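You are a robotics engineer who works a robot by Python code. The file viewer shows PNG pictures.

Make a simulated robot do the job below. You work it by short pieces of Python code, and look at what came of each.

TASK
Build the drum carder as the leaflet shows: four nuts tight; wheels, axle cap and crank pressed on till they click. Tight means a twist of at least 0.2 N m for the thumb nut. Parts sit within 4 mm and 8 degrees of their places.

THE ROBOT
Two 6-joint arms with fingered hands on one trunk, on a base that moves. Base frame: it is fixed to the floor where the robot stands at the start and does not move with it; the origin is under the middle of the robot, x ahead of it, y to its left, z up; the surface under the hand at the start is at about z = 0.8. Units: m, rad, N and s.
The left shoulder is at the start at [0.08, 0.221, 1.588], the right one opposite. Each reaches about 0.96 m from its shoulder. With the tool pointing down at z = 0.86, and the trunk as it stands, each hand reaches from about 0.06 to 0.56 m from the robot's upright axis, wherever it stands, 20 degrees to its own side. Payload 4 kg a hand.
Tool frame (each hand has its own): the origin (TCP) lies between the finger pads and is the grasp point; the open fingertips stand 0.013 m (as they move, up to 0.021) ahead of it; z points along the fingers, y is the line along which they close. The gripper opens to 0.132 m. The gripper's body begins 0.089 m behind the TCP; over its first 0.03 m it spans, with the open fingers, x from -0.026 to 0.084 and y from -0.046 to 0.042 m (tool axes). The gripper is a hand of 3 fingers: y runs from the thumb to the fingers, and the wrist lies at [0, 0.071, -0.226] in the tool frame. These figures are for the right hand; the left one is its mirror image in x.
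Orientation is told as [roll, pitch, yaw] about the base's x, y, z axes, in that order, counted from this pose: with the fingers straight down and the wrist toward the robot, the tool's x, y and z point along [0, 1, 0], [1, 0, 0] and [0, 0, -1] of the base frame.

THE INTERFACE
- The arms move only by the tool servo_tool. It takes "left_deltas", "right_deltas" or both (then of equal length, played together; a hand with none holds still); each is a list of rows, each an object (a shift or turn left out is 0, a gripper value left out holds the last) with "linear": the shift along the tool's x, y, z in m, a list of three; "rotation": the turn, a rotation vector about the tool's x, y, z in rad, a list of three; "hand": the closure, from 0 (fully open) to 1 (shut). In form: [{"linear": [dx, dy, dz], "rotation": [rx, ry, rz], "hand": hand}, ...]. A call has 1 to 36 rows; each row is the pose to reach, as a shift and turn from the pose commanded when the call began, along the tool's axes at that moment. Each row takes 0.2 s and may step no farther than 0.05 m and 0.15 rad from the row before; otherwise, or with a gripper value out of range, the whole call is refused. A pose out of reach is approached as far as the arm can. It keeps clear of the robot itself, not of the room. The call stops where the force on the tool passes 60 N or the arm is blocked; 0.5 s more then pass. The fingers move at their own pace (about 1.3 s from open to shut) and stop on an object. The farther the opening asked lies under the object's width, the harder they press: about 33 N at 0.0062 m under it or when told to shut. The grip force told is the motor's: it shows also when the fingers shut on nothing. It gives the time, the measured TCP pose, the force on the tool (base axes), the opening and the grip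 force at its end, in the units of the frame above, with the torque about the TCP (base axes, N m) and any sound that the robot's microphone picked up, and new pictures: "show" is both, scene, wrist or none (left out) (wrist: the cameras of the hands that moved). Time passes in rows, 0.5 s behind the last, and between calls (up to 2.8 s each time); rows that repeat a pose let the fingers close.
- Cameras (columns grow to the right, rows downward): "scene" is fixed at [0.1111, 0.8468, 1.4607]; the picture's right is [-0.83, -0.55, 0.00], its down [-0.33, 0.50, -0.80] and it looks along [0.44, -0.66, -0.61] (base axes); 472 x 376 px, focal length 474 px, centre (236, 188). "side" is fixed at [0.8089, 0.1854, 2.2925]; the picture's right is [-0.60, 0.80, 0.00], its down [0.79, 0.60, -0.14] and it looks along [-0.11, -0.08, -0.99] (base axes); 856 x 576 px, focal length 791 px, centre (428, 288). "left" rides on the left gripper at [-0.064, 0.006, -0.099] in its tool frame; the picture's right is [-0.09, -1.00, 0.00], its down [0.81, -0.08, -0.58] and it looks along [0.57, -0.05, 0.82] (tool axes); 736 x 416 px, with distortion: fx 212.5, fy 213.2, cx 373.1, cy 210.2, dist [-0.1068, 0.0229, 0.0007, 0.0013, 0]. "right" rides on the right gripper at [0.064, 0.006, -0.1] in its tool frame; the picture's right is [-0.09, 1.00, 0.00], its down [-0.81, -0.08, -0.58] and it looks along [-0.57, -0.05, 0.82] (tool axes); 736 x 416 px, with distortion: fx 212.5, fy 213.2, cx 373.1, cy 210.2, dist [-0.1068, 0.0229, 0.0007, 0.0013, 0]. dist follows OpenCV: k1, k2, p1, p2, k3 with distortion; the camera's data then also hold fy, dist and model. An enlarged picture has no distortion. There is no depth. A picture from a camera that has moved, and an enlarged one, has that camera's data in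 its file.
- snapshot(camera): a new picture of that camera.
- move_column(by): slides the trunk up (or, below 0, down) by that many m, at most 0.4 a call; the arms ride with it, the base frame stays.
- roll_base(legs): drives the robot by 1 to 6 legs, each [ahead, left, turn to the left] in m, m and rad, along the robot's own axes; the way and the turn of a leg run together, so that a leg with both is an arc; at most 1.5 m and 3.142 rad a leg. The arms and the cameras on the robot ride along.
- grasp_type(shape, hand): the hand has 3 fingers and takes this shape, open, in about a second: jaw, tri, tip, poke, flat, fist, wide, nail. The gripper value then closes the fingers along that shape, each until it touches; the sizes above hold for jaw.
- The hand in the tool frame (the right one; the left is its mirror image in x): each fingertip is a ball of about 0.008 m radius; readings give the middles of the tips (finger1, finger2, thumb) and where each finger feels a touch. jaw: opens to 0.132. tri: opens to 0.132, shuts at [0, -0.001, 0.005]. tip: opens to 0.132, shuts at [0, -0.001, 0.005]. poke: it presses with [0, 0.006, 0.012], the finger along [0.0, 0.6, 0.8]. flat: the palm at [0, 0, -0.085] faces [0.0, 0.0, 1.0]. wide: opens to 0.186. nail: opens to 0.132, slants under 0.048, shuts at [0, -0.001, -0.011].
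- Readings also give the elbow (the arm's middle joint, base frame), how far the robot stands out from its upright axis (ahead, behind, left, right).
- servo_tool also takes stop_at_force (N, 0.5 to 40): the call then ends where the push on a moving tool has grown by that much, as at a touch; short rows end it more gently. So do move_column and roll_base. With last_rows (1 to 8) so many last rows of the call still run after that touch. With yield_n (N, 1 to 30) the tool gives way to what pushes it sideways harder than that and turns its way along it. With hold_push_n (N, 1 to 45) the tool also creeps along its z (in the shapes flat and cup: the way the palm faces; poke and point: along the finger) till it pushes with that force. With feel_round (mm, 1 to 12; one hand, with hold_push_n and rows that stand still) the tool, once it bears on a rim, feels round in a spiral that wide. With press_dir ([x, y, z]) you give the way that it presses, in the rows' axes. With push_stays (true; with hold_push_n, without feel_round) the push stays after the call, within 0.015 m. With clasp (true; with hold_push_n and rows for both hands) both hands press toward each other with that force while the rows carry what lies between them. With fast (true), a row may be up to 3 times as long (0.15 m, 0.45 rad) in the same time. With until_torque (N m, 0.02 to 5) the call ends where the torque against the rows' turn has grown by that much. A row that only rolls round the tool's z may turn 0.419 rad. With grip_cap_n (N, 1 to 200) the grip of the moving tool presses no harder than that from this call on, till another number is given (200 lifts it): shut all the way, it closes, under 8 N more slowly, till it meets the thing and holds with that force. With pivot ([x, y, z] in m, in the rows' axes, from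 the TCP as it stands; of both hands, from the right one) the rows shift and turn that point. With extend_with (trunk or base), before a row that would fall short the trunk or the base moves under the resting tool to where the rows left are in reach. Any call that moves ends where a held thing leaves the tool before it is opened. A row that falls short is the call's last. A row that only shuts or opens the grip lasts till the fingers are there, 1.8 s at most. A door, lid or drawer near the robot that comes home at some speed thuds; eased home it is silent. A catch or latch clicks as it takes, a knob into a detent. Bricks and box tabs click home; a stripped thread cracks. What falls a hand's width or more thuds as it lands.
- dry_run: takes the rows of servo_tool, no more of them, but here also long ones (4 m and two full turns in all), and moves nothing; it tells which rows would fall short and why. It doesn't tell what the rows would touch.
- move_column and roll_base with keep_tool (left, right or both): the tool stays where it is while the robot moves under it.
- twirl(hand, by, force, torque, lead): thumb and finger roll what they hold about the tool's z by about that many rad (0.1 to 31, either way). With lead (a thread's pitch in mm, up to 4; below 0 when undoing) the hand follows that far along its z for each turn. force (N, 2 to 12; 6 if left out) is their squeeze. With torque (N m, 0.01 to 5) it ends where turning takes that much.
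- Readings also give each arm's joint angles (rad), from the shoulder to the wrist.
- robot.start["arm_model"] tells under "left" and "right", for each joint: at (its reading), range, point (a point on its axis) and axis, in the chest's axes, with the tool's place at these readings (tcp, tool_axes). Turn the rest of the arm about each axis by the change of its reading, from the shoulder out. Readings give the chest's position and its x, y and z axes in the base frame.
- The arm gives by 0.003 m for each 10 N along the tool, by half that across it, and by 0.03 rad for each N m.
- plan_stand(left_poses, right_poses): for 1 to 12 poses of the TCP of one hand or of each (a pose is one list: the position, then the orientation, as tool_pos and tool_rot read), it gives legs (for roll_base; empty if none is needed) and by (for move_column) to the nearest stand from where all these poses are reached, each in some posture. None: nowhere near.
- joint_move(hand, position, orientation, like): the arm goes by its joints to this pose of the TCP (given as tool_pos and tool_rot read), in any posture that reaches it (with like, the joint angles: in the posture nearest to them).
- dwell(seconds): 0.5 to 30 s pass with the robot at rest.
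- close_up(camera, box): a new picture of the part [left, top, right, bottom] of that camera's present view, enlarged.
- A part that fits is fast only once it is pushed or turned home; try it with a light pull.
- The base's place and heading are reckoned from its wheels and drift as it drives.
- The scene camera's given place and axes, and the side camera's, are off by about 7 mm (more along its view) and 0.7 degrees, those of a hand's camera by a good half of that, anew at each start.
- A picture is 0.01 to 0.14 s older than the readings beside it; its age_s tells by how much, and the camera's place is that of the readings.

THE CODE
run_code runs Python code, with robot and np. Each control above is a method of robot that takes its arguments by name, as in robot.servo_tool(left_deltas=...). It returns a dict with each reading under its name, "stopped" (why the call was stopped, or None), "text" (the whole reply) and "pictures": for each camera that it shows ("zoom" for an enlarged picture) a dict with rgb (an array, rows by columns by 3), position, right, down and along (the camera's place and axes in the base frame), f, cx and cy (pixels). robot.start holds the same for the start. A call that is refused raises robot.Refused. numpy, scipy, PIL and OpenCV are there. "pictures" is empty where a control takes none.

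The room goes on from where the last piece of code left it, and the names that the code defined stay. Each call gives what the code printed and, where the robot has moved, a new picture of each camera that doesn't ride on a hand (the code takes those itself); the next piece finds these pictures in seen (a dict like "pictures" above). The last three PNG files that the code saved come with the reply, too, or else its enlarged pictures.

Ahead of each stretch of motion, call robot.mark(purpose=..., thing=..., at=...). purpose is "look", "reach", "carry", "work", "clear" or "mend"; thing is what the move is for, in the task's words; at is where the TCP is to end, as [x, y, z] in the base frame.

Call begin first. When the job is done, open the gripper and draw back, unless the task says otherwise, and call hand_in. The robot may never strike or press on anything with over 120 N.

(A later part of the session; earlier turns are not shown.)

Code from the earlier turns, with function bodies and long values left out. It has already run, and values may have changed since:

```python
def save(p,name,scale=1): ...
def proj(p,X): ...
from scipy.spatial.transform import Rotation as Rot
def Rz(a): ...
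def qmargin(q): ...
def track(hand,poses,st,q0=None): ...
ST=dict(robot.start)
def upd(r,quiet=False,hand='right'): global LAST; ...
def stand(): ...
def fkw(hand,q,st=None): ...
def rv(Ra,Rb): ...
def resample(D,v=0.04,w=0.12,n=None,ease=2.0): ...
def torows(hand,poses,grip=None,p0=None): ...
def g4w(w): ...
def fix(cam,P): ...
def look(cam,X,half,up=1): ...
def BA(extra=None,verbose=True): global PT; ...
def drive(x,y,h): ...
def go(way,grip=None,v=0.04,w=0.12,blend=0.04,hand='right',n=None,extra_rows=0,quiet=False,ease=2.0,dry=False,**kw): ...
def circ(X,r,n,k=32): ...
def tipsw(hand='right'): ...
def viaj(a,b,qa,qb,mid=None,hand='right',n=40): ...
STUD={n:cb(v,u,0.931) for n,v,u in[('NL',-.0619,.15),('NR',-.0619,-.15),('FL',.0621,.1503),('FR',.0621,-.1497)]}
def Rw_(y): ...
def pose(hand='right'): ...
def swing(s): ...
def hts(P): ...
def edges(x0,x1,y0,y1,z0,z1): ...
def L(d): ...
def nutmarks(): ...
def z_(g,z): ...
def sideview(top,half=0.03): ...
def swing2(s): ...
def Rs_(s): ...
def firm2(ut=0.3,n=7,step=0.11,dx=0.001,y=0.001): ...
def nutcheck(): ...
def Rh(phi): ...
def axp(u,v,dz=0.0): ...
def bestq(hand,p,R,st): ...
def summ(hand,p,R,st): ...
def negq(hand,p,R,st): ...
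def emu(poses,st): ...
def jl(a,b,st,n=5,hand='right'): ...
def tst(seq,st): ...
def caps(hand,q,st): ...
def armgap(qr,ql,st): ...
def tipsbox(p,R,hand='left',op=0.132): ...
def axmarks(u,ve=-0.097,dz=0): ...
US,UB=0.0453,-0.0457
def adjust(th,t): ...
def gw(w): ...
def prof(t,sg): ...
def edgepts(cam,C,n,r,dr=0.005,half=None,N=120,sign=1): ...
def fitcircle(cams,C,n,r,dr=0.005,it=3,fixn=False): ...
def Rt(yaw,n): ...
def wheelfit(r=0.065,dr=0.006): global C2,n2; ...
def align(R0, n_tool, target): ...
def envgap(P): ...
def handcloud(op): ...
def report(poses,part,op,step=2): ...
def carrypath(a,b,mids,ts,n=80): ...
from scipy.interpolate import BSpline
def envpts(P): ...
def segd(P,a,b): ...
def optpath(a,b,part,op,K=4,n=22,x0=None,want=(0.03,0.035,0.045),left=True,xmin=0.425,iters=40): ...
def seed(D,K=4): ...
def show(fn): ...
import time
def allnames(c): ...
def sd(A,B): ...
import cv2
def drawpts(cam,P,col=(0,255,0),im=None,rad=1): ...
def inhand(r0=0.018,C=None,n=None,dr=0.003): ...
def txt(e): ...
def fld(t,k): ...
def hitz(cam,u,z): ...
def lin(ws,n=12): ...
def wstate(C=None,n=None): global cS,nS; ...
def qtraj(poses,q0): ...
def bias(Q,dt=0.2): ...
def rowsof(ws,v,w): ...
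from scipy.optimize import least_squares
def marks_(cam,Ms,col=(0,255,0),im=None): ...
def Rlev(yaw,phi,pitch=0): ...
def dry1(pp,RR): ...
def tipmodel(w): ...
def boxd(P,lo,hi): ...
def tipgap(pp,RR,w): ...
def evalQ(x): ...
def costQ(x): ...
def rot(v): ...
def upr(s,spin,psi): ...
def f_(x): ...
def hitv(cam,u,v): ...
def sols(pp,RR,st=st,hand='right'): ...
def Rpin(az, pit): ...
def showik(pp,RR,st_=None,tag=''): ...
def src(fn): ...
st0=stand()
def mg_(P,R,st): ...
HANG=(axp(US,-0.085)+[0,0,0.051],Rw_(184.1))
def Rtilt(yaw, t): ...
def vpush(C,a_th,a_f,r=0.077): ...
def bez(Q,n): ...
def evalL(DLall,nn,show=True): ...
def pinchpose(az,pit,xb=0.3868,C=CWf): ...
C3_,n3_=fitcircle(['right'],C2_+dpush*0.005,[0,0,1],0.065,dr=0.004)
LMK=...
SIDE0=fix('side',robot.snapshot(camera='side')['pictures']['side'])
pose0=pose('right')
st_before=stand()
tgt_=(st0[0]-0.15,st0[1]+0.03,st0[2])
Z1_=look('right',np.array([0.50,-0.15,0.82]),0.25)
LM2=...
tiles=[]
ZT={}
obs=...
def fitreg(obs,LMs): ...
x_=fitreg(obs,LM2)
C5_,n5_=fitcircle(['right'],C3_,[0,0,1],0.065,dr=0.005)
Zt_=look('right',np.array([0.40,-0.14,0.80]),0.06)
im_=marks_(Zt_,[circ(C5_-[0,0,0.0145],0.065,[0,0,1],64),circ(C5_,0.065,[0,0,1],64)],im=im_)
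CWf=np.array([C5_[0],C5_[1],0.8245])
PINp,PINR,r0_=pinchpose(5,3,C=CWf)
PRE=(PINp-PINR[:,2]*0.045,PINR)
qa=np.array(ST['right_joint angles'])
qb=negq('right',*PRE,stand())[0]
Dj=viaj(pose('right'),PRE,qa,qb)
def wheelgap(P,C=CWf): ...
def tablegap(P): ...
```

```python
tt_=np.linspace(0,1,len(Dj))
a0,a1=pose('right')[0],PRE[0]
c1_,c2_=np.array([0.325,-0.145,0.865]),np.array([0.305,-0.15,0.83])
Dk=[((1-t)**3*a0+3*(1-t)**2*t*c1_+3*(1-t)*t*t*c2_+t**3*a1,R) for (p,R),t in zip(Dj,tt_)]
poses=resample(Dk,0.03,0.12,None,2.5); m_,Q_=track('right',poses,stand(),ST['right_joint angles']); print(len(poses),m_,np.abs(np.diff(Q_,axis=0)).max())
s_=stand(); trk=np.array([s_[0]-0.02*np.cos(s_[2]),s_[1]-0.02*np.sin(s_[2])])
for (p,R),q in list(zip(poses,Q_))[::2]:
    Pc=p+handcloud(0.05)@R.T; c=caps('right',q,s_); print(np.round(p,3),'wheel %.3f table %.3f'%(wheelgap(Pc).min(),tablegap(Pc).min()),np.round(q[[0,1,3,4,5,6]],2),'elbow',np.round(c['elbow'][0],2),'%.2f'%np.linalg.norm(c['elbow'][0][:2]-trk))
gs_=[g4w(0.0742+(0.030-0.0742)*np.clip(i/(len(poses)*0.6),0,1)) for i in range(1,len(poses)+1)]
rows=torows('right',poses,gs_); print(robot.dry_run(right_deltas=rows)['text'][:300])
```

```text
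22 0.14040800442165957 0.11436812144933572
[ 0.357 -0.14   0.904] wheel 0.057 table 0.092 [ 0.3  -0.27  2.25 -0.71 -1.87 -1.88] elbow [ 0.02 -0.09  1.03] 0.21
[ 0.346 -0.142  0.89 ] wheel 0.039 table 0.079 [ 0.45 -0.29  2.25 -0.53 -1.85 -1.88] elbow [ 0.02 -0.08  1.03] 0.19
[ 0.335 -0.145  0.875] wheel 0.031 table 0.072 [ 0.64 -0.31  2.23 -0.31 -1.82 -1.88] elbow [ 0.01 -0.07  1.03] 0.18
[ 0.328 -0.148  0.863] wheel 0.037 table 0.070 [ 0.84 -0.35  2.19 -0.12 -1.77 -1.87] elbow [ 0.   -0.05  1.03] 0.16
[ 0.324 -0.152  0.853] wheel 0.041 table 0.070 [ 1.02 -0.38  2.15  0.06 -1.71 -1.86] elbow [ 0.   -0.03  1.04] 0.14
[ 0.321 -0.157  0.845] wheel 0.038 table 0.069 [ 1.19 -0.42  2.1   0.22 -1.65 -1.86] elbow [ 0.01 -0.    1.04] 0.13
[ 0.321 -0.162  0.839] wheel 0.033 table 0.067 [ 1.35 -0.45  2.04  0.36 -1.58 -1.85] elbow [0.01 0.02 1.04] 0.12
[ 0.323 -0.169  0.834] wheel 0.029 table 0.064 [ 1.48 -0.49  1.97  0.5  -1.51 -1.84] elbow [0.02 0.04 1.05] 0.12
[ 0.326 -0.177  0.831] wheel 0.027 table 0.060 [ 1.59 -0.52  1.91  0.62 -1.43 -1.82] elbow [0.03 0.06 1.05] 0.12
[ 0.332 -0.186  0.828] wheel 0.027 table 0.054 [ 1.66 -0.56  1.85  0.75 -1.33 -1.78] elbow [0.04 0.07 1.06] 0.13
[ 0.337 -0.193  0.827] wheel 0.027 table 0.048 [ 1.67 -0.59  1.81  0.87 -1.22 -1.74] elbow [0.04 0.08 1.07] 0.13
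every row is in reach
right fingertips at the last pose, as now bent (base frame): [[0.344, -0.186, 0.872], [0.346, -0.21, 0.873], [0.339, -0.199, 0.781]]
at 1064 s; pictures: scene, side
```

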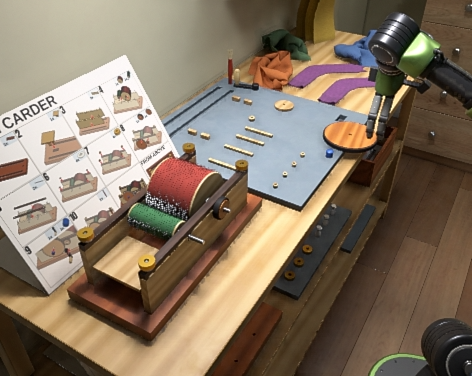

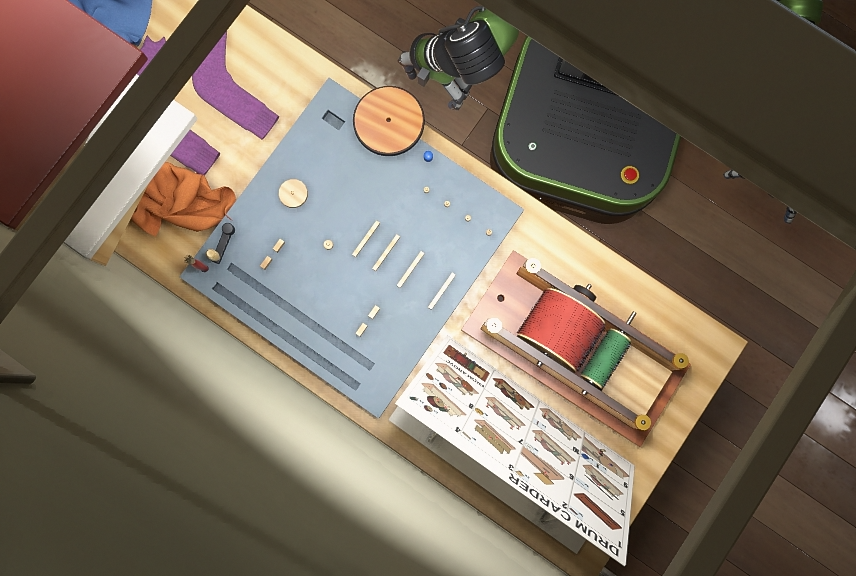

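```python
for zt_ in (0.2,0.3):
    for u_ in ((514,110),(608,137),(587,212)):
        X=hitz(SIDE0,np.array(u_),zt_); d=Rz(st_before[2]).T@(X-np.array([st_before[0],st_before[1],0])); print(zt_,u_,np.round(d,3))
s_=stand()
for q in Q_[10::3]:
    c=caps('right',q,s_); print('elbow in base axes',np.round(Rz(s_[2]).T@(c['elbow'][0]-np.array([s_[0],s_[1],0])),3))
for sh_ in ([-0.015,0.02,0],[-0.03,0.04,0],[-0.02,0.07,0]):
    ps=[(p+np.array(sh_)*np.clip(i/8,0,1),R) for i,(p,R) in enumerate(poses)]
    m2,Q2=track('right',ps,s_,ST['right_joint angles']); e_=np.array([Rz(s_[2]).T@(caps('right',q,s_)['elbow'][0]-np.array([s_[0],s_[1],0])) for q in Q2])
    print(sh_,round(m2,2),'elbow min x',e_[8:,0].min().round(3),e_[-1].round(3),robot.dry_run(right_deltas=torows('right',ps))['text'][:220].replace('\n',' | '))
save(robot.close_up(camera='side',box=[440,0,700,175])['pictures']['zoom'],'a.png',1.3)
```

```text
0.2 (514, 110) [-0.084 -0.131  0.2  ]
0.2 (608, 137) [-0.086  0.137  0.2  ]
0.2 (587, 212) [0.133 0.138 0.2  ]
0.3 (514, 110) [-0.046 -0.131  0.3  ]
0.3 (608, 137) [-0.047  0.124  0.3  ]
0.3 (587, 212) [0.162 0.125 0.3  ]
elbow in base axes [ 0.038 -0.113  1.04 ]
elbow in base axes [ 0.06  -0.087  1.047]
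elbow in base axes [ 0.083 -0.067  1.055]
elbow in base axes [ 0.098 -0.048  1.065]
[-0.015, 0.02, 0] 0.11 elbow min x 0.01 [ 0.116 -0.027  1.077] right hand would fall short: row 9, 10, 11, 12, 13, 14, 15, 16, 17, 18, 19, 20, 21, 22 (row 9: the arm would meet the robot's body; short by 0.008 m and 0.14 rad; another posture of the arm reaches the last pose; with ex
[-0.03, 0.04, 0] -0.02 elbow min x -0.008 [ 0.147 -0.019  1.088] right hand would fall short: row 7, 8, 9, 10, 11, 12, 13, 14, 15, 16, 17, 18, 19, 20, 21, 22 (row 7: the arm would meet the robot's body; short by 0.004 m and 0.052 rad; another posture of the arm reaches the last pose; 
[-0.02, 0.07, 0] 0.12 elbow min x -0.032 [0.108 0.009 1.102] right hand would fall short: row 7, 8, 9, 10, 11, 12, 13, 14, 15, 16, 17, 18, 19, 20, 21, 22 (row 7: the arm would meet the robot's body; short by 0.004 m and 0.035 rad; another posture of the arm reaches the last pose;
at 1064 s; pictures: scene, side, a.png
```

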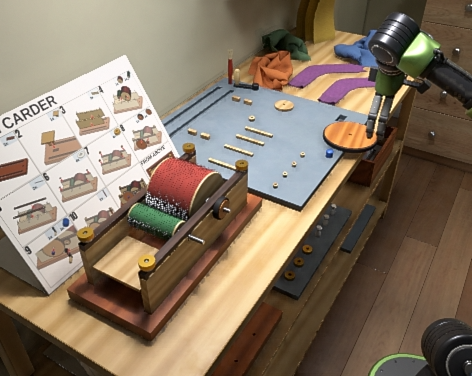

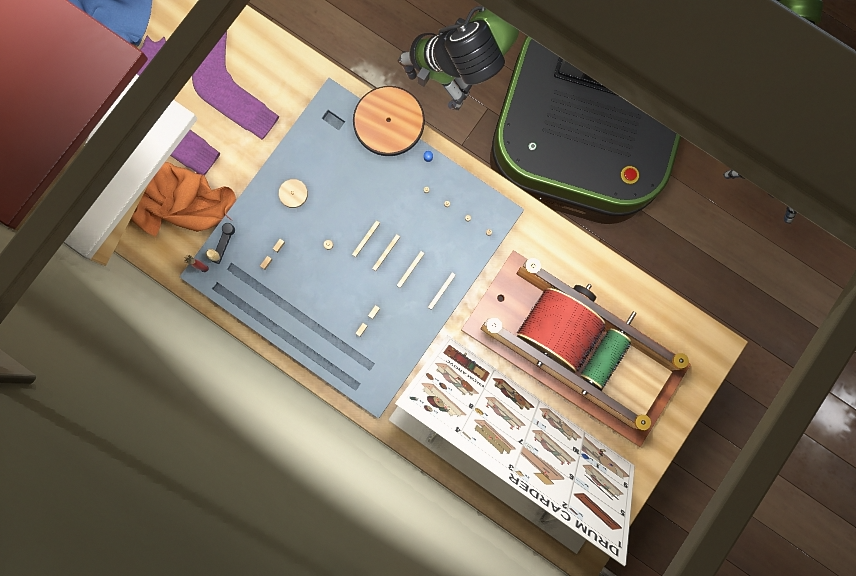

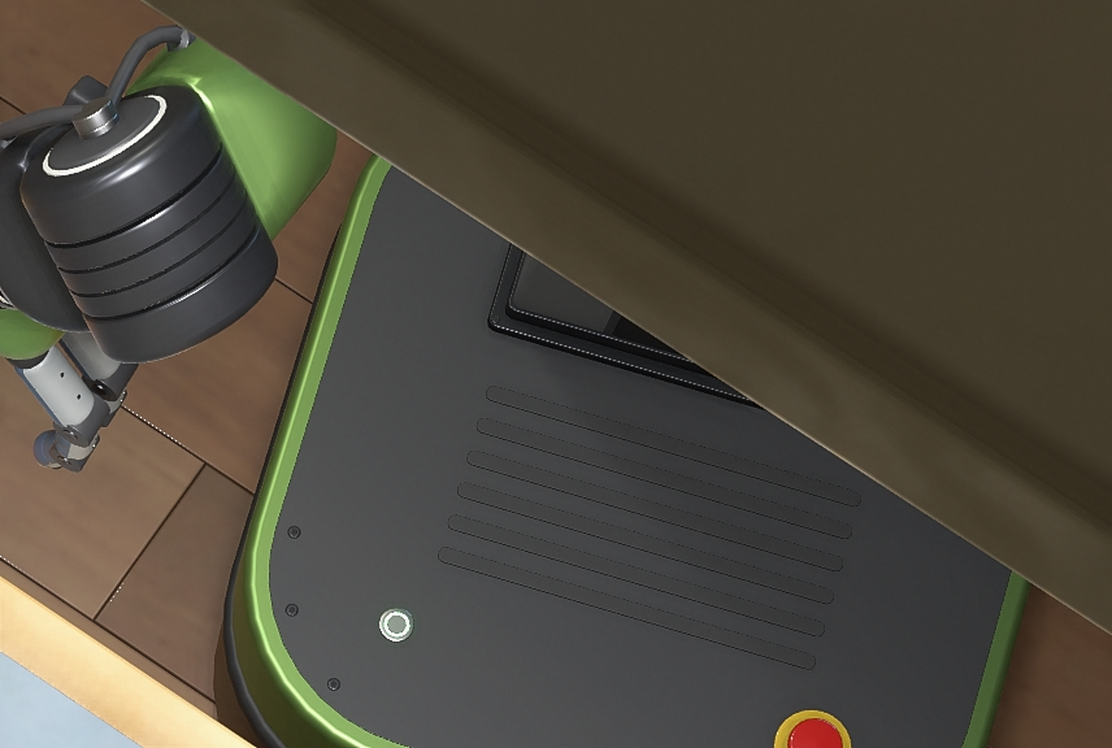

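```python
def elbgap(q,st):
    c=caps('right',q,st); e=Rz(st[2]).T@(c['elbow'][0]-np.array([st[0],st[1],0])); return float(boxd(e[None],np.array([-0.3,-0.115,0]),np.array([-0.06,0.115,2]))[0])-0.08
piv=CWf+np.array([0.069*np.cos(0.087),0.069*np.sin(0.087),-0.0075])
def tiltpose(th,yaw=0):
    Q_=Rot.from_rotvec(PINR[:,0]*np.radians(th)).as_matrix(); Q_=Rz(np.radians(yaw))@Q_; return piv+Q_@(PINp-piv),Q_@PINR
for cz in (1.40,1.45,1.49,1.53):
    st_=(*s_[:3],cz); print('chest',cz)
    for nm_,ps in [('pre',PRE),('pinch',(PINp,PINR))]+[('tilt%d'%t,tiltpose(t)) for t in (15,30,45)]+[('hang',HANG),('press',(axp(US,-0.095),Rh(0)))]:
        a=negq('right',*ps,st_)
        print('   ',nm_,None if a is None else (np.round(a[0][[0,1,3,4,5,6]],2).tolist(),round(a[1],2),'elbow gap %.3f'%elbgap(a[0],st_)))
```

```text
chest 1.4
    pre ([1.67, -0.6, 1.79, 0.88, -1.2, -1.74], np.float64(0.2), 'elbow gap 0.077')
    pinch ([1.35, -0.56, 1.77, 0.89, -0.98, -1.51], np.float64(0.52), 'elbow gap 0.024')
    tilt15 ([1.16, -0.59, 2.05, 0.47, -1.14, -1.02], np.float64(0.51), 'elbow gap -0.010')
    tilt30 ([0.94, -0.49, 2.22, 0.18, -1.5, -0.66], np.float64(0.35), 'elbow gap -0.023')
    tilt45 ([0.76, -0.28, 2.24, 0.02, -1.94, -0.49], np.float64(0.07), 'elbow gap 0.030')
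    hang ([-0.61, 0.6, 1.26, -0.53, -1.41, -2.28], np.float64(0.6), 'elbow gap 0.259')
    press ([-0.81, 0.22, 1.03, -2.22, -0.5, -2.43], np.float64(0.57), 'elbow gap 0.143')
chest 1.45
    pre ([1.67, -0.53, 1.59, 0.93, -1.12, -1.85], np.float64(0.2), 'elbow gap 0.075')
    pinch ([1.35, -0.49, 1.57, 0.97, -0.9, -1.65], np.float64(0.52), 'elbow gap 0.029')
    tilt15 ([1.16, -0.55, 1.88, 0.5, -1.02, -1.09], np.float64(0.6), 'elbow gap -0.005')
    tilt30 ([0.94, -0.49, 2.07, 0.19, -1.36, -0.69], np.float64(0.49), 'elbow gap -0.023')
    tilt45 ([0.76, -0.31, 2.12, 0.02, -1.78, -0.49], np.float64(0.22), 'elbow gap 0.019')
    hang ([-0.61, 0.58, 1.15, -0.55, -1.29, -2.21], np.float64(0.71), 'elbow gap 0.254')
    press ([-0.81, 0.33, 0.69, -2.46, -0.66, -2.14], np.float64(0.4), 'elbow gap 0.169')
chest 1.49
    pre ([1.67, -0.46, 1.41, 0.98, -1.05, -1.95], np.float64(0.2), 'elbow gap 0.073')
    pinch ([1.35, -0.42, 1.39, 1.05, -0.84, -1.77], np.float64(0.52), 'elbow gap 0.035')
    tilt15 ([1.16, -0.51, 1.74, 0.54, -0.93, -1.15], np.float64(0.64), 'elbow gap 0.001')
    tilt30 ([0.94, -0.47, 1.94, 0.19, -1.25, -0.71], np.float64(0.62), 'elbow gap -0.019')
    tilt45 ([0.76, -0.32, 2.01, 0.02, -1.66, -0.49], np.float64(0.34), 'elbow gap 0.016')
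    hang ([-0.61, 0.58, 1.03, -0.57, -1.2, -2.15], np.float64(0.81), 'elbow gap 0.255')
    press None
chest 1.53
    pre ([1.67, -0.37, 1.21, 1.04, -0.99, -2.08], np.float64(0.2), 'elbow gap 0.070')
    pinch ([1.35, -0.34, 1.17, 1.16, -0.78, -1.93], np.float64(0.52), 'elbow gap 0.043')
    tilt15 ([1.16, -0.46, 1.57, 0.59, -0.84, -1.23], np.float64(0.7), 'elbow gap 0.008')
    tilt30 ([0.94, -0.44, 1.81, 0.2, -1.14, -0.73], np.float64(0.71), 'elbow gap -0.014')
    tilt45 ([0.76, -0.31, 1.89, 0.02, -1.55, -0.5], np.float64(0.46), 'elbow gap 0.018')
    hang ([-0.61, 0.6, 0.88, -0.6, -1.09, -2.07], np.float64(0.84), 'elbow gap 0.260')
    press None
at 1064 s; pictures: none, as the robot has not moved
```

```python
def swingpath(c1_,c2_):
    Dk=[((1-t)**3*a0+3*(1-t)**2*t*np.array(c1_)+3*(1-t)*t*t*np.array(c2_)+t**3*a1,R) for (p,R),t in zip(Dj,tt_)]
    ps=resample(Dk,0.03,0.12,None,2.5); m_,Q_=track('right',ps,s_,ST['right_joint angles'])
    HCc=handcloud(0.05)
    print(c1_,c2_,len(ps),'margin %.2f'%m_,'elbow %.3f'%min(elbgap(q,s_) for q in Q_),'wheel %.3f'%min(wheelgap(p+HCc@R.T).min() for p,R in ps)); return ps
for c1_,c2_ in (([0.325,-0.145,0.865],[0.305,-0.15,0.83]),([0.33,-0.18,0.88],[0.31,-0.18,0.84]),([0.34,-0.2,0.90],[0.315,-0.19,0.85]),([0.36,-0.19,0.93],[0.32,-0.19,0.87]),([0.37,-0.18,0.93],[0.335,-0.19,0.89])):
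    swingpath(c1_,c2_)
for th,yaw,dx in ((10,0,0.02),(20,10,0.03),(20,0,0.05),(30,15,0.05),(30,0,0.07),(45,30,0.06),(45,15,0.08),(60,45,0.08)):
    p,R=tiltpose(th,yaw); a=negq('right',p+[dx,0,0.0],R,s_); print(th,yaw,dx,np.round(p+[dx,0,0],3),np.round(a[0][[0,1,3,4,5,6]],2),round(a[1],2),'elbow %.3f'%elbgap(a[0],s_))
```

```text
[0.325, -0.145, 0.865] [0.305, -0.15, 0.83] 22 margin 0.14 elbow 0.007 wheel 0.026
[0.33, -0.18, 0.88] [0.31, -0.18, 0.84] 22 margin 0.14 elbow 0.026 wheel 0.026
[0.34, -0.2, 0.9] [0.315, -0.19, 0.85] 22 margin 0.14 elbow 0.037 wheel 0.026
[0.36, -0.19, 0.93] [0.32, -0.19, 0.87] 22 margin 0.09 elbow 0.038 wheel 0.025
[0.37, -0.18, 0.93] [0.335, -0.19, 0.89] 22 margin 0.07 elbow 0.037 wheel 0.021
10 0 0.02 [ 0.406 -0.19   0.847] [ 1.14 -0.55  1.96  0.57 -1.03 -1.07] 0.6 elbow -0.009
20 10 0.03 [ 0.426 -0.21   0.867] [ 1.13 -0.39  2.02  0.41 -1.4  -1.06] 0.54 elbow 0.015
20 0 0.05 [ 0.443 -0.19   0.867] [ 0.93 -0.46  2.06  0.3  -1.24 -0.7 ] 0.5 elbow -0.018
30 15 0.05 [ 0.459 -0.216  0.887] [ 1.   -0.23  2.04  0.25 -1.64 -0.96] 0.36 elbow 0.051
30 0 0.07 [ 0.473 -0.189  0.887] [ 0.79 -0.31  2.1   0.15 -1.54 -0.51] 0.46 elbow 0.018
45 30 0.06 [ 0.5   -0.228  0.912] [ 0.88  0.05  1.92  0.03 -1.96 -1.12] 0.04 elbow 0.152
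45 15 0.08 [ 0.51  -0.208  0.912] [ 0.78 -0.    1.99  0.03 -1.96 -0.77] 0.05 elbow 0.132
60 45 0.08 [ 0.552 -0.223  0.93 ] [ 0.71  0.29  1.71 -0.24 -2.08 -1.34] -0.07 elbow 0.241
at 1064 s; pictures: none, as the robot has not moved
```

```python
def wheelpart(ctool,ntool=np.array([0,1.,0]),k=16):
    return np.vstack([np.array(circ(ctool+ntool*s,0.068,ntool,k))[:-1] for s in (-0.007,0.007)])
OBST=[(np.array([0.450,-0.084]),0.009,0.837),(np.array([0.6634,-0.2434]),0.028,0.836),(np.array([0.70,-0.128]),0.009,0.836)]+[(PT[k][:2],0.006,0.83) for k in('W1','W2','W3','W4')]
def groundgap(P):
    xe=P[:,0]+0.047*P[:,1]; Q=np.c_[xe,P[:,1],P[:,2]]
    g=np.minimum(boxd(Q,np.array([0.389,-1,0.74]),np.array([1,0.65,0.80])),boxd(Q,np.array([0.4237,-0.336,0.74]),np.array([0.9,0.125,0.8172])))
    g=np.minimum(g,boxd(Q,np.array([0.60,-0.085,0.74]),np.array([0.9,0.125,0.83])))
    for c,r_,zt in OBST:
        d=np.stack([np.linalg.norm(P[:,:2]-c,axis=1)-r_,P[:,2]-zt],1); g=np.minimum(g,np.linalg.norm(np.maximum(d,0),axis=1)+np.minimum(d.max(1),0))
    return g
for az in (5,12,20):
    pp_,RR_,r0_=pinchpose(az,3,C=CWf); print('az',az,'r0 %.4f'%r0_)
    for cz in (1.40,1.46):
        st_=(*s_[:3],cz)
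        for nm_,ps in (('pre',(pp_-RR_[:,2]*0.036,RR_)),('pinch',(pp_,RR_))):
            a=negq('right',*ps,st_); print('   ',cz,nm_,np.round(a[0][[0,1,3,4,5,6]],2),round(a[1],2),'elbow %.3f'%elbgap(a[0],st_))
# lift family: turn about the wheel's centre, tilt about the far rim, shift
def liftpose(az0,th,az,sh):
    pp_,RR_,r0_=pinchpose(az0,3,C=CWf); d=np.array([np.cos(np.radians(az0)),np.sin(np.radians(az0)),0]); pv_=CWf+d*0.069-[0,0,0.0075]
    Q_=Rot.from_rotvec(RR_[:,0]*np.radians(th)).as_matrix(); p=pv_+Q_@(pp_-pv_); R=Q_@RR_
    Y=Rz(np.radians(az-az0)); return CWf+Y@(p-CWf)+np.array(sh),Y@R
for cz in (1.40,1.46):
  st_=(*s_[:3],cz); print('chest',cz)
  for th,az,sh in ((5,14,[0,0,0]),(10,17,[0,0,0]),(15,20,[0.005,0,0]),(20,22,[0.01,0,0]),(30,25,[0.03,0,0]),(40,32,[0.05,0,0]),(50,50,[0.07,0,0.0]),(60,75,[0.07,0,0.01]),(75,110,[0.07,0.02,0.02])):
    p,R=liftpose(12,th,az,sh); a=negq('right',p,R,st_); print('  ',th,az,np.round(p,3),None if a is None else (np.round(a[0][[0,1,3,4,5,6]],2),round(a[1],2),'elbow %.3f'%elbgap(a[0],st_)))
```

```text
az 5 r0 0.0532
    1.4 pre [ 1.6  -0.59  1.79  0.89 -1.15 -1.69] 0.27 elbow 0.065
    1.4 pinch [ 1.35 -0.56  1.77  0.89 -0.98 -1.51] 0.52 elbow 0.024
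    1.46 pre [ 1.6  -0.51  1.55  0.96 -1.05 -1.83] 0.27 elbow 0.065
    1.46 pinch [ 1.35 -0.47  1.52  0.99 -0.88 -1.68] 0.52 elbow 0.031
az 12 r0 0.0542
    1.4 pre [ 1.64 -0.5   1.75  0.86 -1.3  -1.76] 0.22 elbow 0.071
    1.4 pinch [ 1.44 -0.48  1.73  0.88 -1.15 -1.62] 0.43 elbow 0.042
    1.46 pre [ 1.64 -0.42  1.5   0.9  -1.2  -1.9 ] 0.22 elbow 0.069
    1.46 pinch [ 1.44 -0.4   1.48  0.94 -1.05 -1.77] 0.43 elbow 0.046
az 20 r0 0.0564
    1.4 pre [ 1.66 -0.39  1.68  0.83 -1.44 -1.83] 0.21 elbow 0.070
    1.4 pinch [ 1.49 -0.39  1.67  0.85 -1.31 -1.72] 0.38 elbow 0.052
    1.46 pre [ 1.66 -0.32  1.43  0.85 -1.32 -1.96] 0.21 elbow 0.070
    1.46 pinch [ 1.49 -0.31  1.42  0.9  -1.2  -1.86] 0.38 elbow 0.057
chest 1.4
   5 14 [ 0.384 -0.199  0.836] (array([ 1.4 , -0.48,  1.83,  0.75, -1.22, -1.52]), np.float64(0.46), 'elbow 0.037')
   10 17 [ 0.387 -0.202  0.847] (array([ 1.36, -0.46,  1.9 ,  0.64, -1.31, -1.43]), np.float64(0.5), 'elbow 0.033')
   15 20 [ 0.396 -0.203  0.857] (array([ 1.3 , -0.43,  1.96,  0.54, -1.4 , -1.35]), np.float64(0.57), 'elbow 0.028')
   20 22 [ 0.405 -0.204  0.868] (array([ 1.22, -0.39,  2.02,  0.45, -1.48, -1.26]), np.float64(0.53), 'elbow 0.024')
   30 25 [ 0.436 -0.201  0.887] (array([ 1.04, -0.28,  2.07,  0.27, -1.66, -1.08]), np.float64(0.34), 'elbow 0.038')
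   40 32 [ 0.47  -0.198  0.905] (array([ 0.89, -0.1 ,  2.04,  0.11, -1.88, -1.06]), np.float64(0.13), 'elbow 0.095')
   50 50 [ 0.505 -0.191  0.92 ] (array([ 0.77,  0.1 ,  1.9 , -0.06, -2.02, -1.31]), np.float64(-0.02), 'elbow 0.172')
   60 75 [ 0.513 -0.174  0.941] (array([ 0.64,  0.21,  1.86, -0.26, -2.06, -1.71]), np.float64(-0.05), 'elbow 0.213')
   75 110 [ 0.495 -0.125  0.962] (array([ 0.39,  0.16,  2.  , -0.48, -1.93, -2.18]), np.float64(0.08), 'elbow 0.192')
chest 1.46
   5 14 [ 0.384 -0.199  0.836] (array([ 1.4 , -0.42,  1.6 ,  0.81, -1.1 , -1.64]), np.float64(0.46), 'elbow 0.041')
   10 17 [ 0.387 -0.202  0.847] (array([ 1.36, -0.41,  1.69,  0.68, -1.18, -1.54]), np.float64(0.5), 'elbow 0.037')
   15 20 [ 0.396 -0.203  0.857] (array([ 1.3 , -0.39,  1.76,  0.57, -1.25, -1.44]), np.float64(0.57), 'elbow 0.032')
   20 22 [ 0.405 -0.204  0.868] (array([ 1.22, -0.37,  1.82,  0.46, -1.33, -1.33]), np.float64(0.65), 'elbow 0.027')
   30 25 [ 0.436 -0.201  0.887] (array([ 1.04, -0.28,  1.9 ,  0.27, -1.49, -1.12]), np.float64(0.51), 'elbow 0.037')
   40 32 [ 0.47  -0.198  0.905] (array([ 0.89, -0.13,  1.89,  0.11, -1.7 , -1.08]), np.float64(0.3), 'elbow 0.085')
   50 50 [ 0.505 -0.191  0.92 ] (array([ 0.77,  0.07,  1.77, -0.05, -1.85, -1.3 ]), np.float64(0.16), 'elbow 0.158')
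   60 75 [ 0.513 -0.174  0.941] (array([ 0.64,  0.17,  1.74, -0.24, -1.89, -1.67]), np.float64(0.11), 'elbow 0.195')
   75 110 [ 0.495 -0.125  0.962] (array([ 0.39,  0.1 ,  1.89, -0.46, -1.78, -2.1 ]), np.float64(0.23), 'elbow 0.169')
at 1064 s; pictures: none, as the robot has not moved
```

```python
def optcarry(a,b,part,op,st,K=4,n=22,x0=None,iters=25,want=(0.03,0.03),qm=0.15):
    qa,qb=negq('right',*a,st)[0],negq('right',*b,st)[0]
    idx=[0,1,3,4,5,6]; t=np.linspace(0,1,n); kn=np.concatenate([[0]*3,np.linspace(0,1,K),[1]*3]); Bm=lambda t:BSpline.design_matrix(t,kn,3).toarray()
    gre=np.array([kn[i+1:i+4].mean() for i in range(K+2)]); C0=qa+(qb-qa)*gre[:,None]; B=Bm(t)
    HC=np.vstack([handcloud(op)[::5],part]); cen=part.mean(0)
    def Qof(x,B):
        C=C0.copy(); C[1:-1][:,idx]+=x.reshape(K,6); return B@C
    def terms(x):
        Q=Qof(x,B); out=[]; PS=[]
        for q,tt in zip(Q,t):
            p,R=fkw('right',q,st); P=p+HC@R.T; g=groundgap(P); cc=envpts(P)[1]; w0=min(1,tt*7); w1=min(1,(1-tt)*7); c_=p+R@cen
            out+=[max(0,want[0]*w0-g.min())*60,max(0,want[1]*w1-cc.min())*60,max(0,0.03-elbgap(q,st))*60,w0*w1*max(0,qm-qmargin(q))*10,max(0,0.43-c_[0])*30,max(0,0.5+q[5])*3,max(0,c_[2]-0.92)*8]
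            PS.append(c_)
        PS=np.array(PS); return np.concatenate([out,np.diff(Q,2,axis=0)[:,idx].ravel()*4,np.diff(Q,axis=0)[:,idx].ravel()*0.3,np.diff(PS,2,axis=0).ravel()*25,np.diff(PS,axis=0).ravel()*3])
    s=least_squares(terms,np.zeros(K*6) if x0 is None else x0,max_nfev=iters,x_scale=0.1)
    D=[fkw('right',q,st) for q in Qof(s.x,Bm(np.linspace(0,1,80)))]
    ea,eb=a[0]-D[0][0],b[0]-D[-1][0]; ra,rb=rv(D[0][1],a[1]),rv(D[-1][1],b[1]); print('cost',round(s.cost,3))
    return [(p+ea*(1-t)+eb*t,R@Rot.from_rotvec(ra*(1-t)+rb*t).as_matrix()) for (p,R),t in zip(D,np.linspace(0,1,80))],s.x
def rep2(D,part,op,st,step=6,q0=None):
    m,Q=track('right',D,st,q0 if q0 is not None else negq('right',*D[0],st)[0]); print('margin',round(m,2)); HC=handcloud(op)
    for i in list(range(0,len(D),step))+[len(D)-1]:
        p,R=D[i]; P=p+part@R.T; H=p+HC@R.T; c=caps('right',Q[i],st); arm=np.vstack([c['fore'][0]+(c['fore'][1]-c['fore'][0])*t for t in np.linspace(0,1,6)])
        print(i,np.round(p,3),'z',np.round(R[:,2],2),'y_z %.2f'%R[2,1],'part %.3f %.3f'%(groundgap(P).min(),envpts(P)[1].min()),'hand %.3f %.3f'%(groundgap(H).min(),envpts(H)[1].min()),'arm %.2f'%(envpts(arm)[1].min()-0.07),'elb %.3f'%elbgap(Q[i],st),np.round(Q[i][[0,1,3,4,5,6]],2))
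partW=wheelpart(np.array([0,0,0.0585]))
A_=liftpose(13,30,27,[0.03,0,0]); B_=(axp(US,-0.0975-0.0075-0.025)+[0,0,0.0585],Rw_(184.1))
t0=time.time(); DW,xW=optcarry(A_,B_,partW,0.015,s_); print(time.time()-t0); rep2(DW,partW,0.015,s_)
```

```text
cost 0.175
39.989205837249756
margin 0.21
0 [ 0.436 -0.203  0.887] z [ 0.75  0.38 -0.54] y_z 0.84 part -0.004 0.269 hand 0.043 0.338 arm 0.43 elb 0.044 [ 1.05 -0.26  2.06  0.27 -1.68 -1.12]
6 [ 0.439 -0.164  0.912] z [ 0.67  0.53 -0.52] y_z 0.85 part 0.020 0.226 hand 0.060 0.307 arm 0.42 elb 0.044 [ 0.98 -0.25  2.12  0.31 -1.72 -1.28]
12 [ 0.441 -0.124  0.931] z [ 0.55  0.66 -0.51] y_z 0.85 part 0.031 0.187 hand 0.073 0.278 arm 0.41 elb 0.049 [ 0.89 -0.23  2.15  0.32 -1.74 -1.43]
18 [ 0.442 -0.083  0.945] z [ 0.4   0.75 -0.53] y_z 0.82 part 0.043 0.148 hand 0.079 0.250 arm 0.39 elb 0.060 [ 0.78 -0.2   2.17  0.32 -1.76 -1.58]
24 [ 0.443 -0.042  0.954] z [ 0.23  0.79 -0.57] y_z 0.77 part 0.050 0.114 hand 0.079 0.210 arm 0.36 elb 0.077 [ 0.64 -0.15  2.17  0.3  -1.77 -1.72]
30 [0.445 0.001 0.959] z [ 0.05  0.78 -0.62] y_z 0.71 part 0.053 0.086 hand 0.091 0.168 arm 0.33 elb 0.099 [ 0.49 -0.09  2.15  0.26 -1.78 -1.85]
36 [0.446 0.046 0.963] z [-0.1   0.72 -0.69] y_z 0.64 part 0.049 0.052 hand 0.108 0.128 arm 0.29 elb 0.124 [ 0.32 -0.02  2.12  0.21 -1.79 -1.97]
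42 [0.446 0.094 0.966] z [-0.22  0.62 -0.75] y_z 0.56 part 0.052 0.029 hand 0.115 0.091 arm 0.25 elb 0.149 [ 0.15  0.05  2.07  0.14 -1.8  -2.07]
48 [0.447 0.144 0.968] z [-0.28  0.5  -0.82] y_z 0.48 part 0.057 0.035 hand 0.122 0.055 arm 0.22 elb 0.171 [-0.02  0.13  2.01  0.05 -1.79 -2.16]
54 [0.446 0.194 0.969] z [-0.3   0.38 -0.87] y_z 0.41 part 0.053 0.034 hand 0.141 0.034 arm 0.20 elb 0.190 [-0.17  0.21  1.93 -0.05 -1.77 -2.22]
60 [0.446 0.244 0.968] z [-0.27  0.27 -0.92] y_z 0.32 part 0.048 0.038 hand 0.146 0.012 arm 0.18 elb 0.205 [-0.31  0.29  1.83 -0.16 -1.73 -2.25]
66 [0.445 0.292 0.966] z [-0.22  0.18 -0.96] y_z 0.23 part 0.043 0.036 hand 0.146 0.012 arm 0.18 elb 0.217 [-0.44  0.37  1.71 -0.28 -1.68 -2.27]
72 [0.444 0.339 0.963] z [-0.13  0.09 -0.99] y_z 0.13 part 0.037 0.031 hand 0.145 0.015 arm 0.19 elb 0.226 [-0.55  0.44  1.58 -0.4  -1.61 -2.28]
78 [0.44  0.384 0.959] z [-0.02  0.01 -1.  ] y_z 0.02 part 0.032 0.030 hand 0.144 0.020 arm 0.19 elb 0.233 [-0.66  0.52  1.44 -0.53 -1.52 -2.27]
79 [0.439 0.391 0.958] z [ 0. -0. -1.] y_z 0.00 part 0.031 0.032 hand 0.144 0.025 arm 0.19 elb 0.233 [-0.68  0.53  1.41 -0.56 -1.51 -2.27]
at 1064 s; pictures: none, as the robot has not moved
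```

```python
PINp,PINR,r0_=pinchpose(13,3,C=CWf); PRE=(PINp-PINR[:,2]*0.04,PINR); print(PINp,r0_)
qb=negq('right',*PRE,stand())[0]; Dj=viaj(pose('right'),PRE,np.array(ST['right_joint angles']),qb); a0,a1=pose('right')[0],PRE[0]
poses=swingpath([0.34,-0.2,0.90],[0.315,-0.2,0.85])
gs_=[g4w(0.0742+(0.030-0.0742)*np.clip(i/(len(poses)*0.6),0,1)) for i in range(1,len(poses)+1)]
rows=torows('right',poses,gs_); d=robot.dry_run(right_deltas=rows)['text']; print(d[:100]); assert d.startswith('every row')
robot.mark(purpose='reach',thing='big wheel',at=[float(x) for x in PINp])
r=upd(robot.servo_tool(right_deltas=rows)); print(ST['right_fingertips'],ST['chest position'])
Zh_=look('right',np.array([0.39,-0.19,0.82]),0.05)
im_=marks_(Zh_,[circ([*CWf[:2],0.8319],0.065,[0,0,1],96),circ([*CWf[:2],0.8172],0.065,[0,0,1],96)])
im_=marks_(Zh_,[[np.array([0.389-0.047*y,y,0.80]) for y in np.linspace(-0.3,-0.05,60)],tipsw()],col=(255,0,0),im=im_); save(im_,'a.png',1.8)
Zc_=look('scene',np.array([0.38,-0.19,0.82]),0.06); save(Zc_,'b.png',2.2)
```

```text
[ 0.38271325 -0.19870631  0.82471981] 0.0544309118355081
[0.34, -0.2, 0.9] [0.315, -0.2, 0.85] 21 margin 0.13 elbow 0.040 wheel 0.023
every row is in reach
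right fingertips at the last pose, as now bent (base frame): [[0.348, -0.199, 
t 1068.8 stopped None | pos [ 0.3466 -0.2079  0.8269] rpy [ -1.02 -86.81  14.19] F [-0.6, -0.8, -0.3] T [-0.01, 0.0, 0.0] w 0.0295 gf 0.1 q [1.651, -0.482, 0.0, 1.745, 0.848, -1.326, -1.768]
   > right joints allow a turn about the tool's z of: [1.047, -0.873]
[[0.0123, 0.0239, 0.0058], [-0.0118, 0.0232, 0.0061], [0.0002, -0.0232, 0.0039]] [-0.0675, 0.0906, 1.3997]
at 1069 s; pictures: scene, side, a.png, b.png
```

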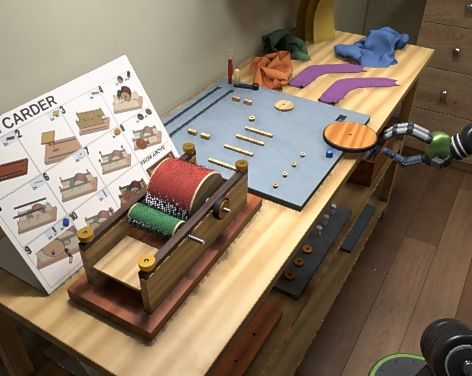

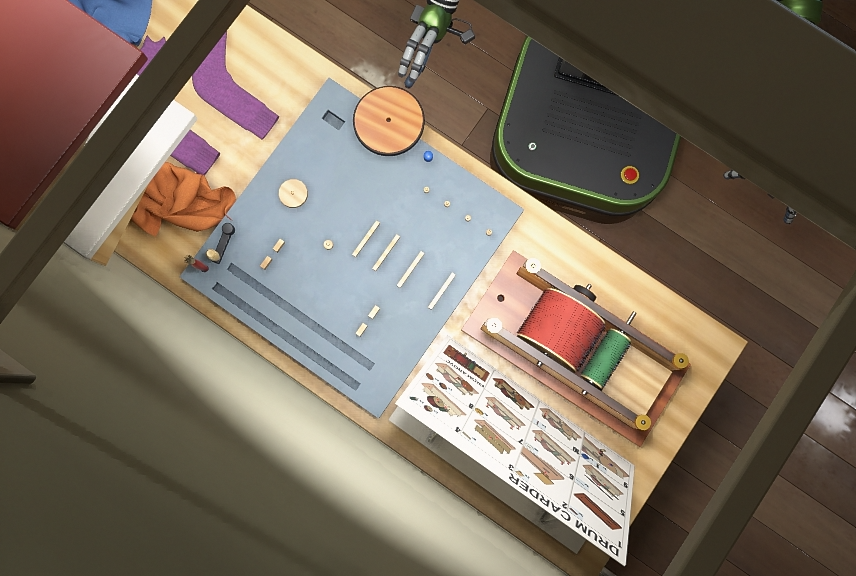

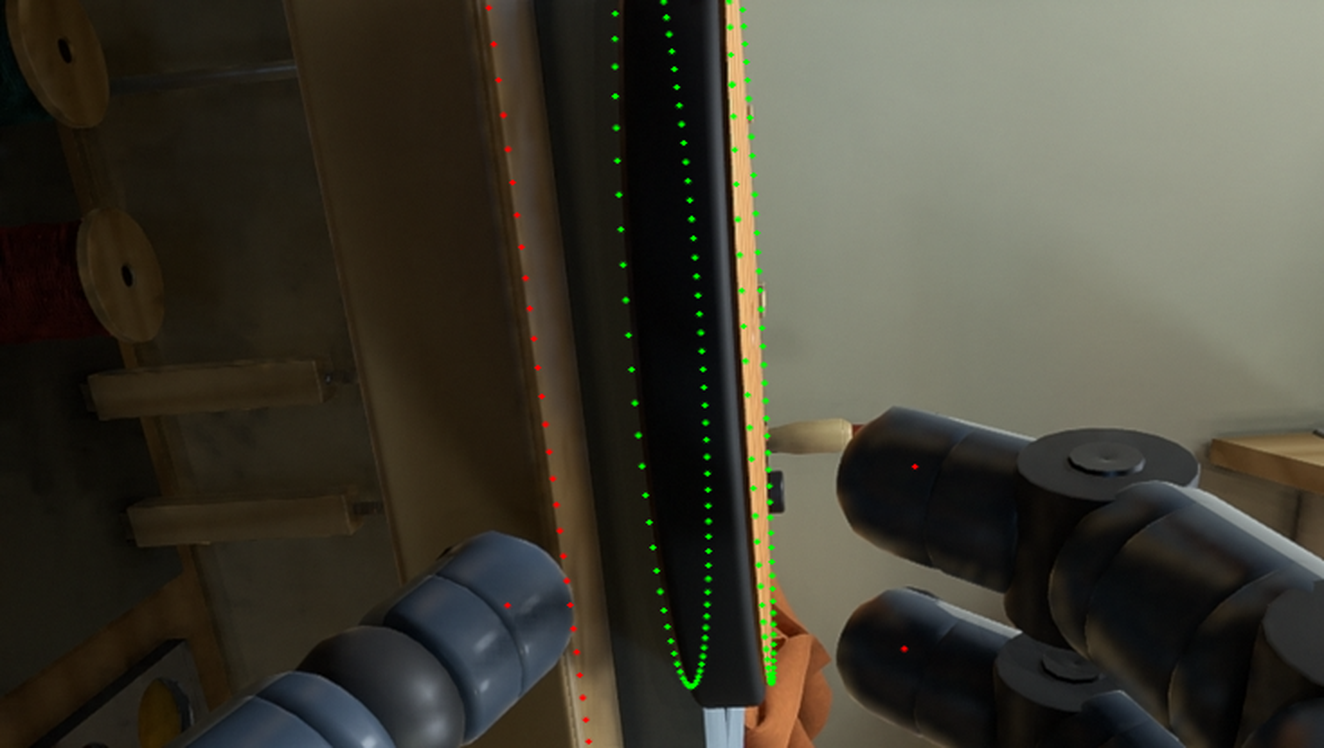

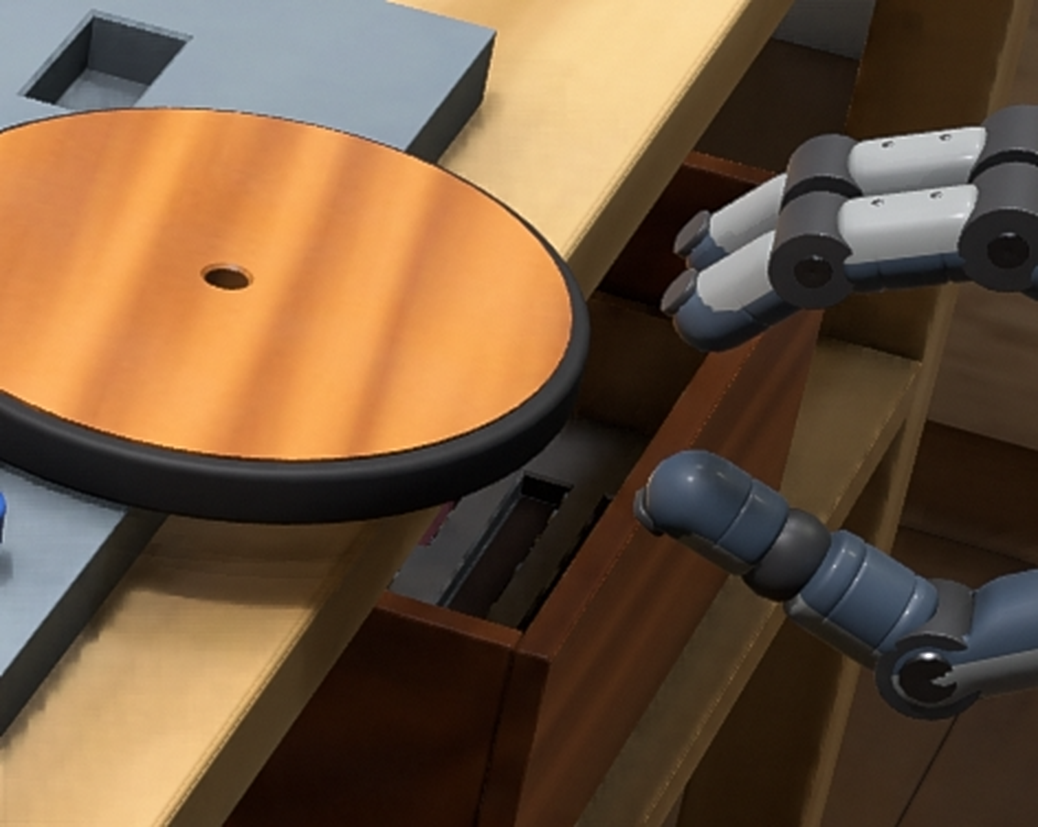

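```python
r=go([(PINp,PINR)],grip=g4w(0.0245),v=0.008,ease=1.5,stop_at_force=3)
print(fld(LAST['text'],'right_touch'),ST['right_fingertips'],np.round(tipsw(),4))
print('r of tips',[round(float(np.hypot(*(t[:2]-CWf[:2]))),4) for t in tipsw()])
Zh_=look('right',np.array([0.39,-0.195,0.82]),0.03)
im_=marks_(Zh_,[circ([*CWf[:2],0.8319],0.065,[0,0,1],96)])
im_=marks_(Zh_,[[np.array([0.389-0.047*y,y,0.80]) for y in np.linspace(-0.3,-0.05,60)],tipsw()],col=(255,0,0),im=im_); save(np.clip(255*(im_/255.)**0.7,0,255).astype(np.uint8),'a.png',1.8)
Zc_=look('scene',np.array([0.39,-0.19,0.82]),0.05); save(Zc_,'b.png',2.2)
Zs_=look('side',np.array([0.41,-0.19,0.83]),0.05); save(marks_(Zs_,[[t*[1,1,0]+[0,0,0.832] for t in tipsw()]],col=(255,0,0)),'c.png',1.2)
```

```text
IK: lim margin 0.23, maxstep 0.04, end q [ 1.45 -0.47  0.    1.73  0.87 -1.18 -1.64] min|q6| 1.18
t 1071.1 stopped None | pos [ 0.3818 -0.1987  0.826 ] rpy [  0.25 -87.33  12.74] F [0.1, -0.5, -0.9] T [-0.04, -0.01, 0.02] w 0.0247 gf 0.1 q [1.449, -0.468, 0.0, 1.726, 0.88, -1.178, -1.642]
   > right joints allow a turn about the tool's z of: [1.571, -0.873]
None [[0.0119, 0.0211, 0.0065], [-0.0114, 0.0205, 0.0051], [-0.0001, -0.022, 0.0041]] [[ 0.3864 -0.1854  0.8467]
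 [ 0.3903 -0.2084  0.8462]
 [ 0.3848 -0.1981  0.8038]]
r of tips [0.0534, 0.0546, 0.0564]
at 1071 s; pictures: scene, side, a.png, b.png, c.png
```

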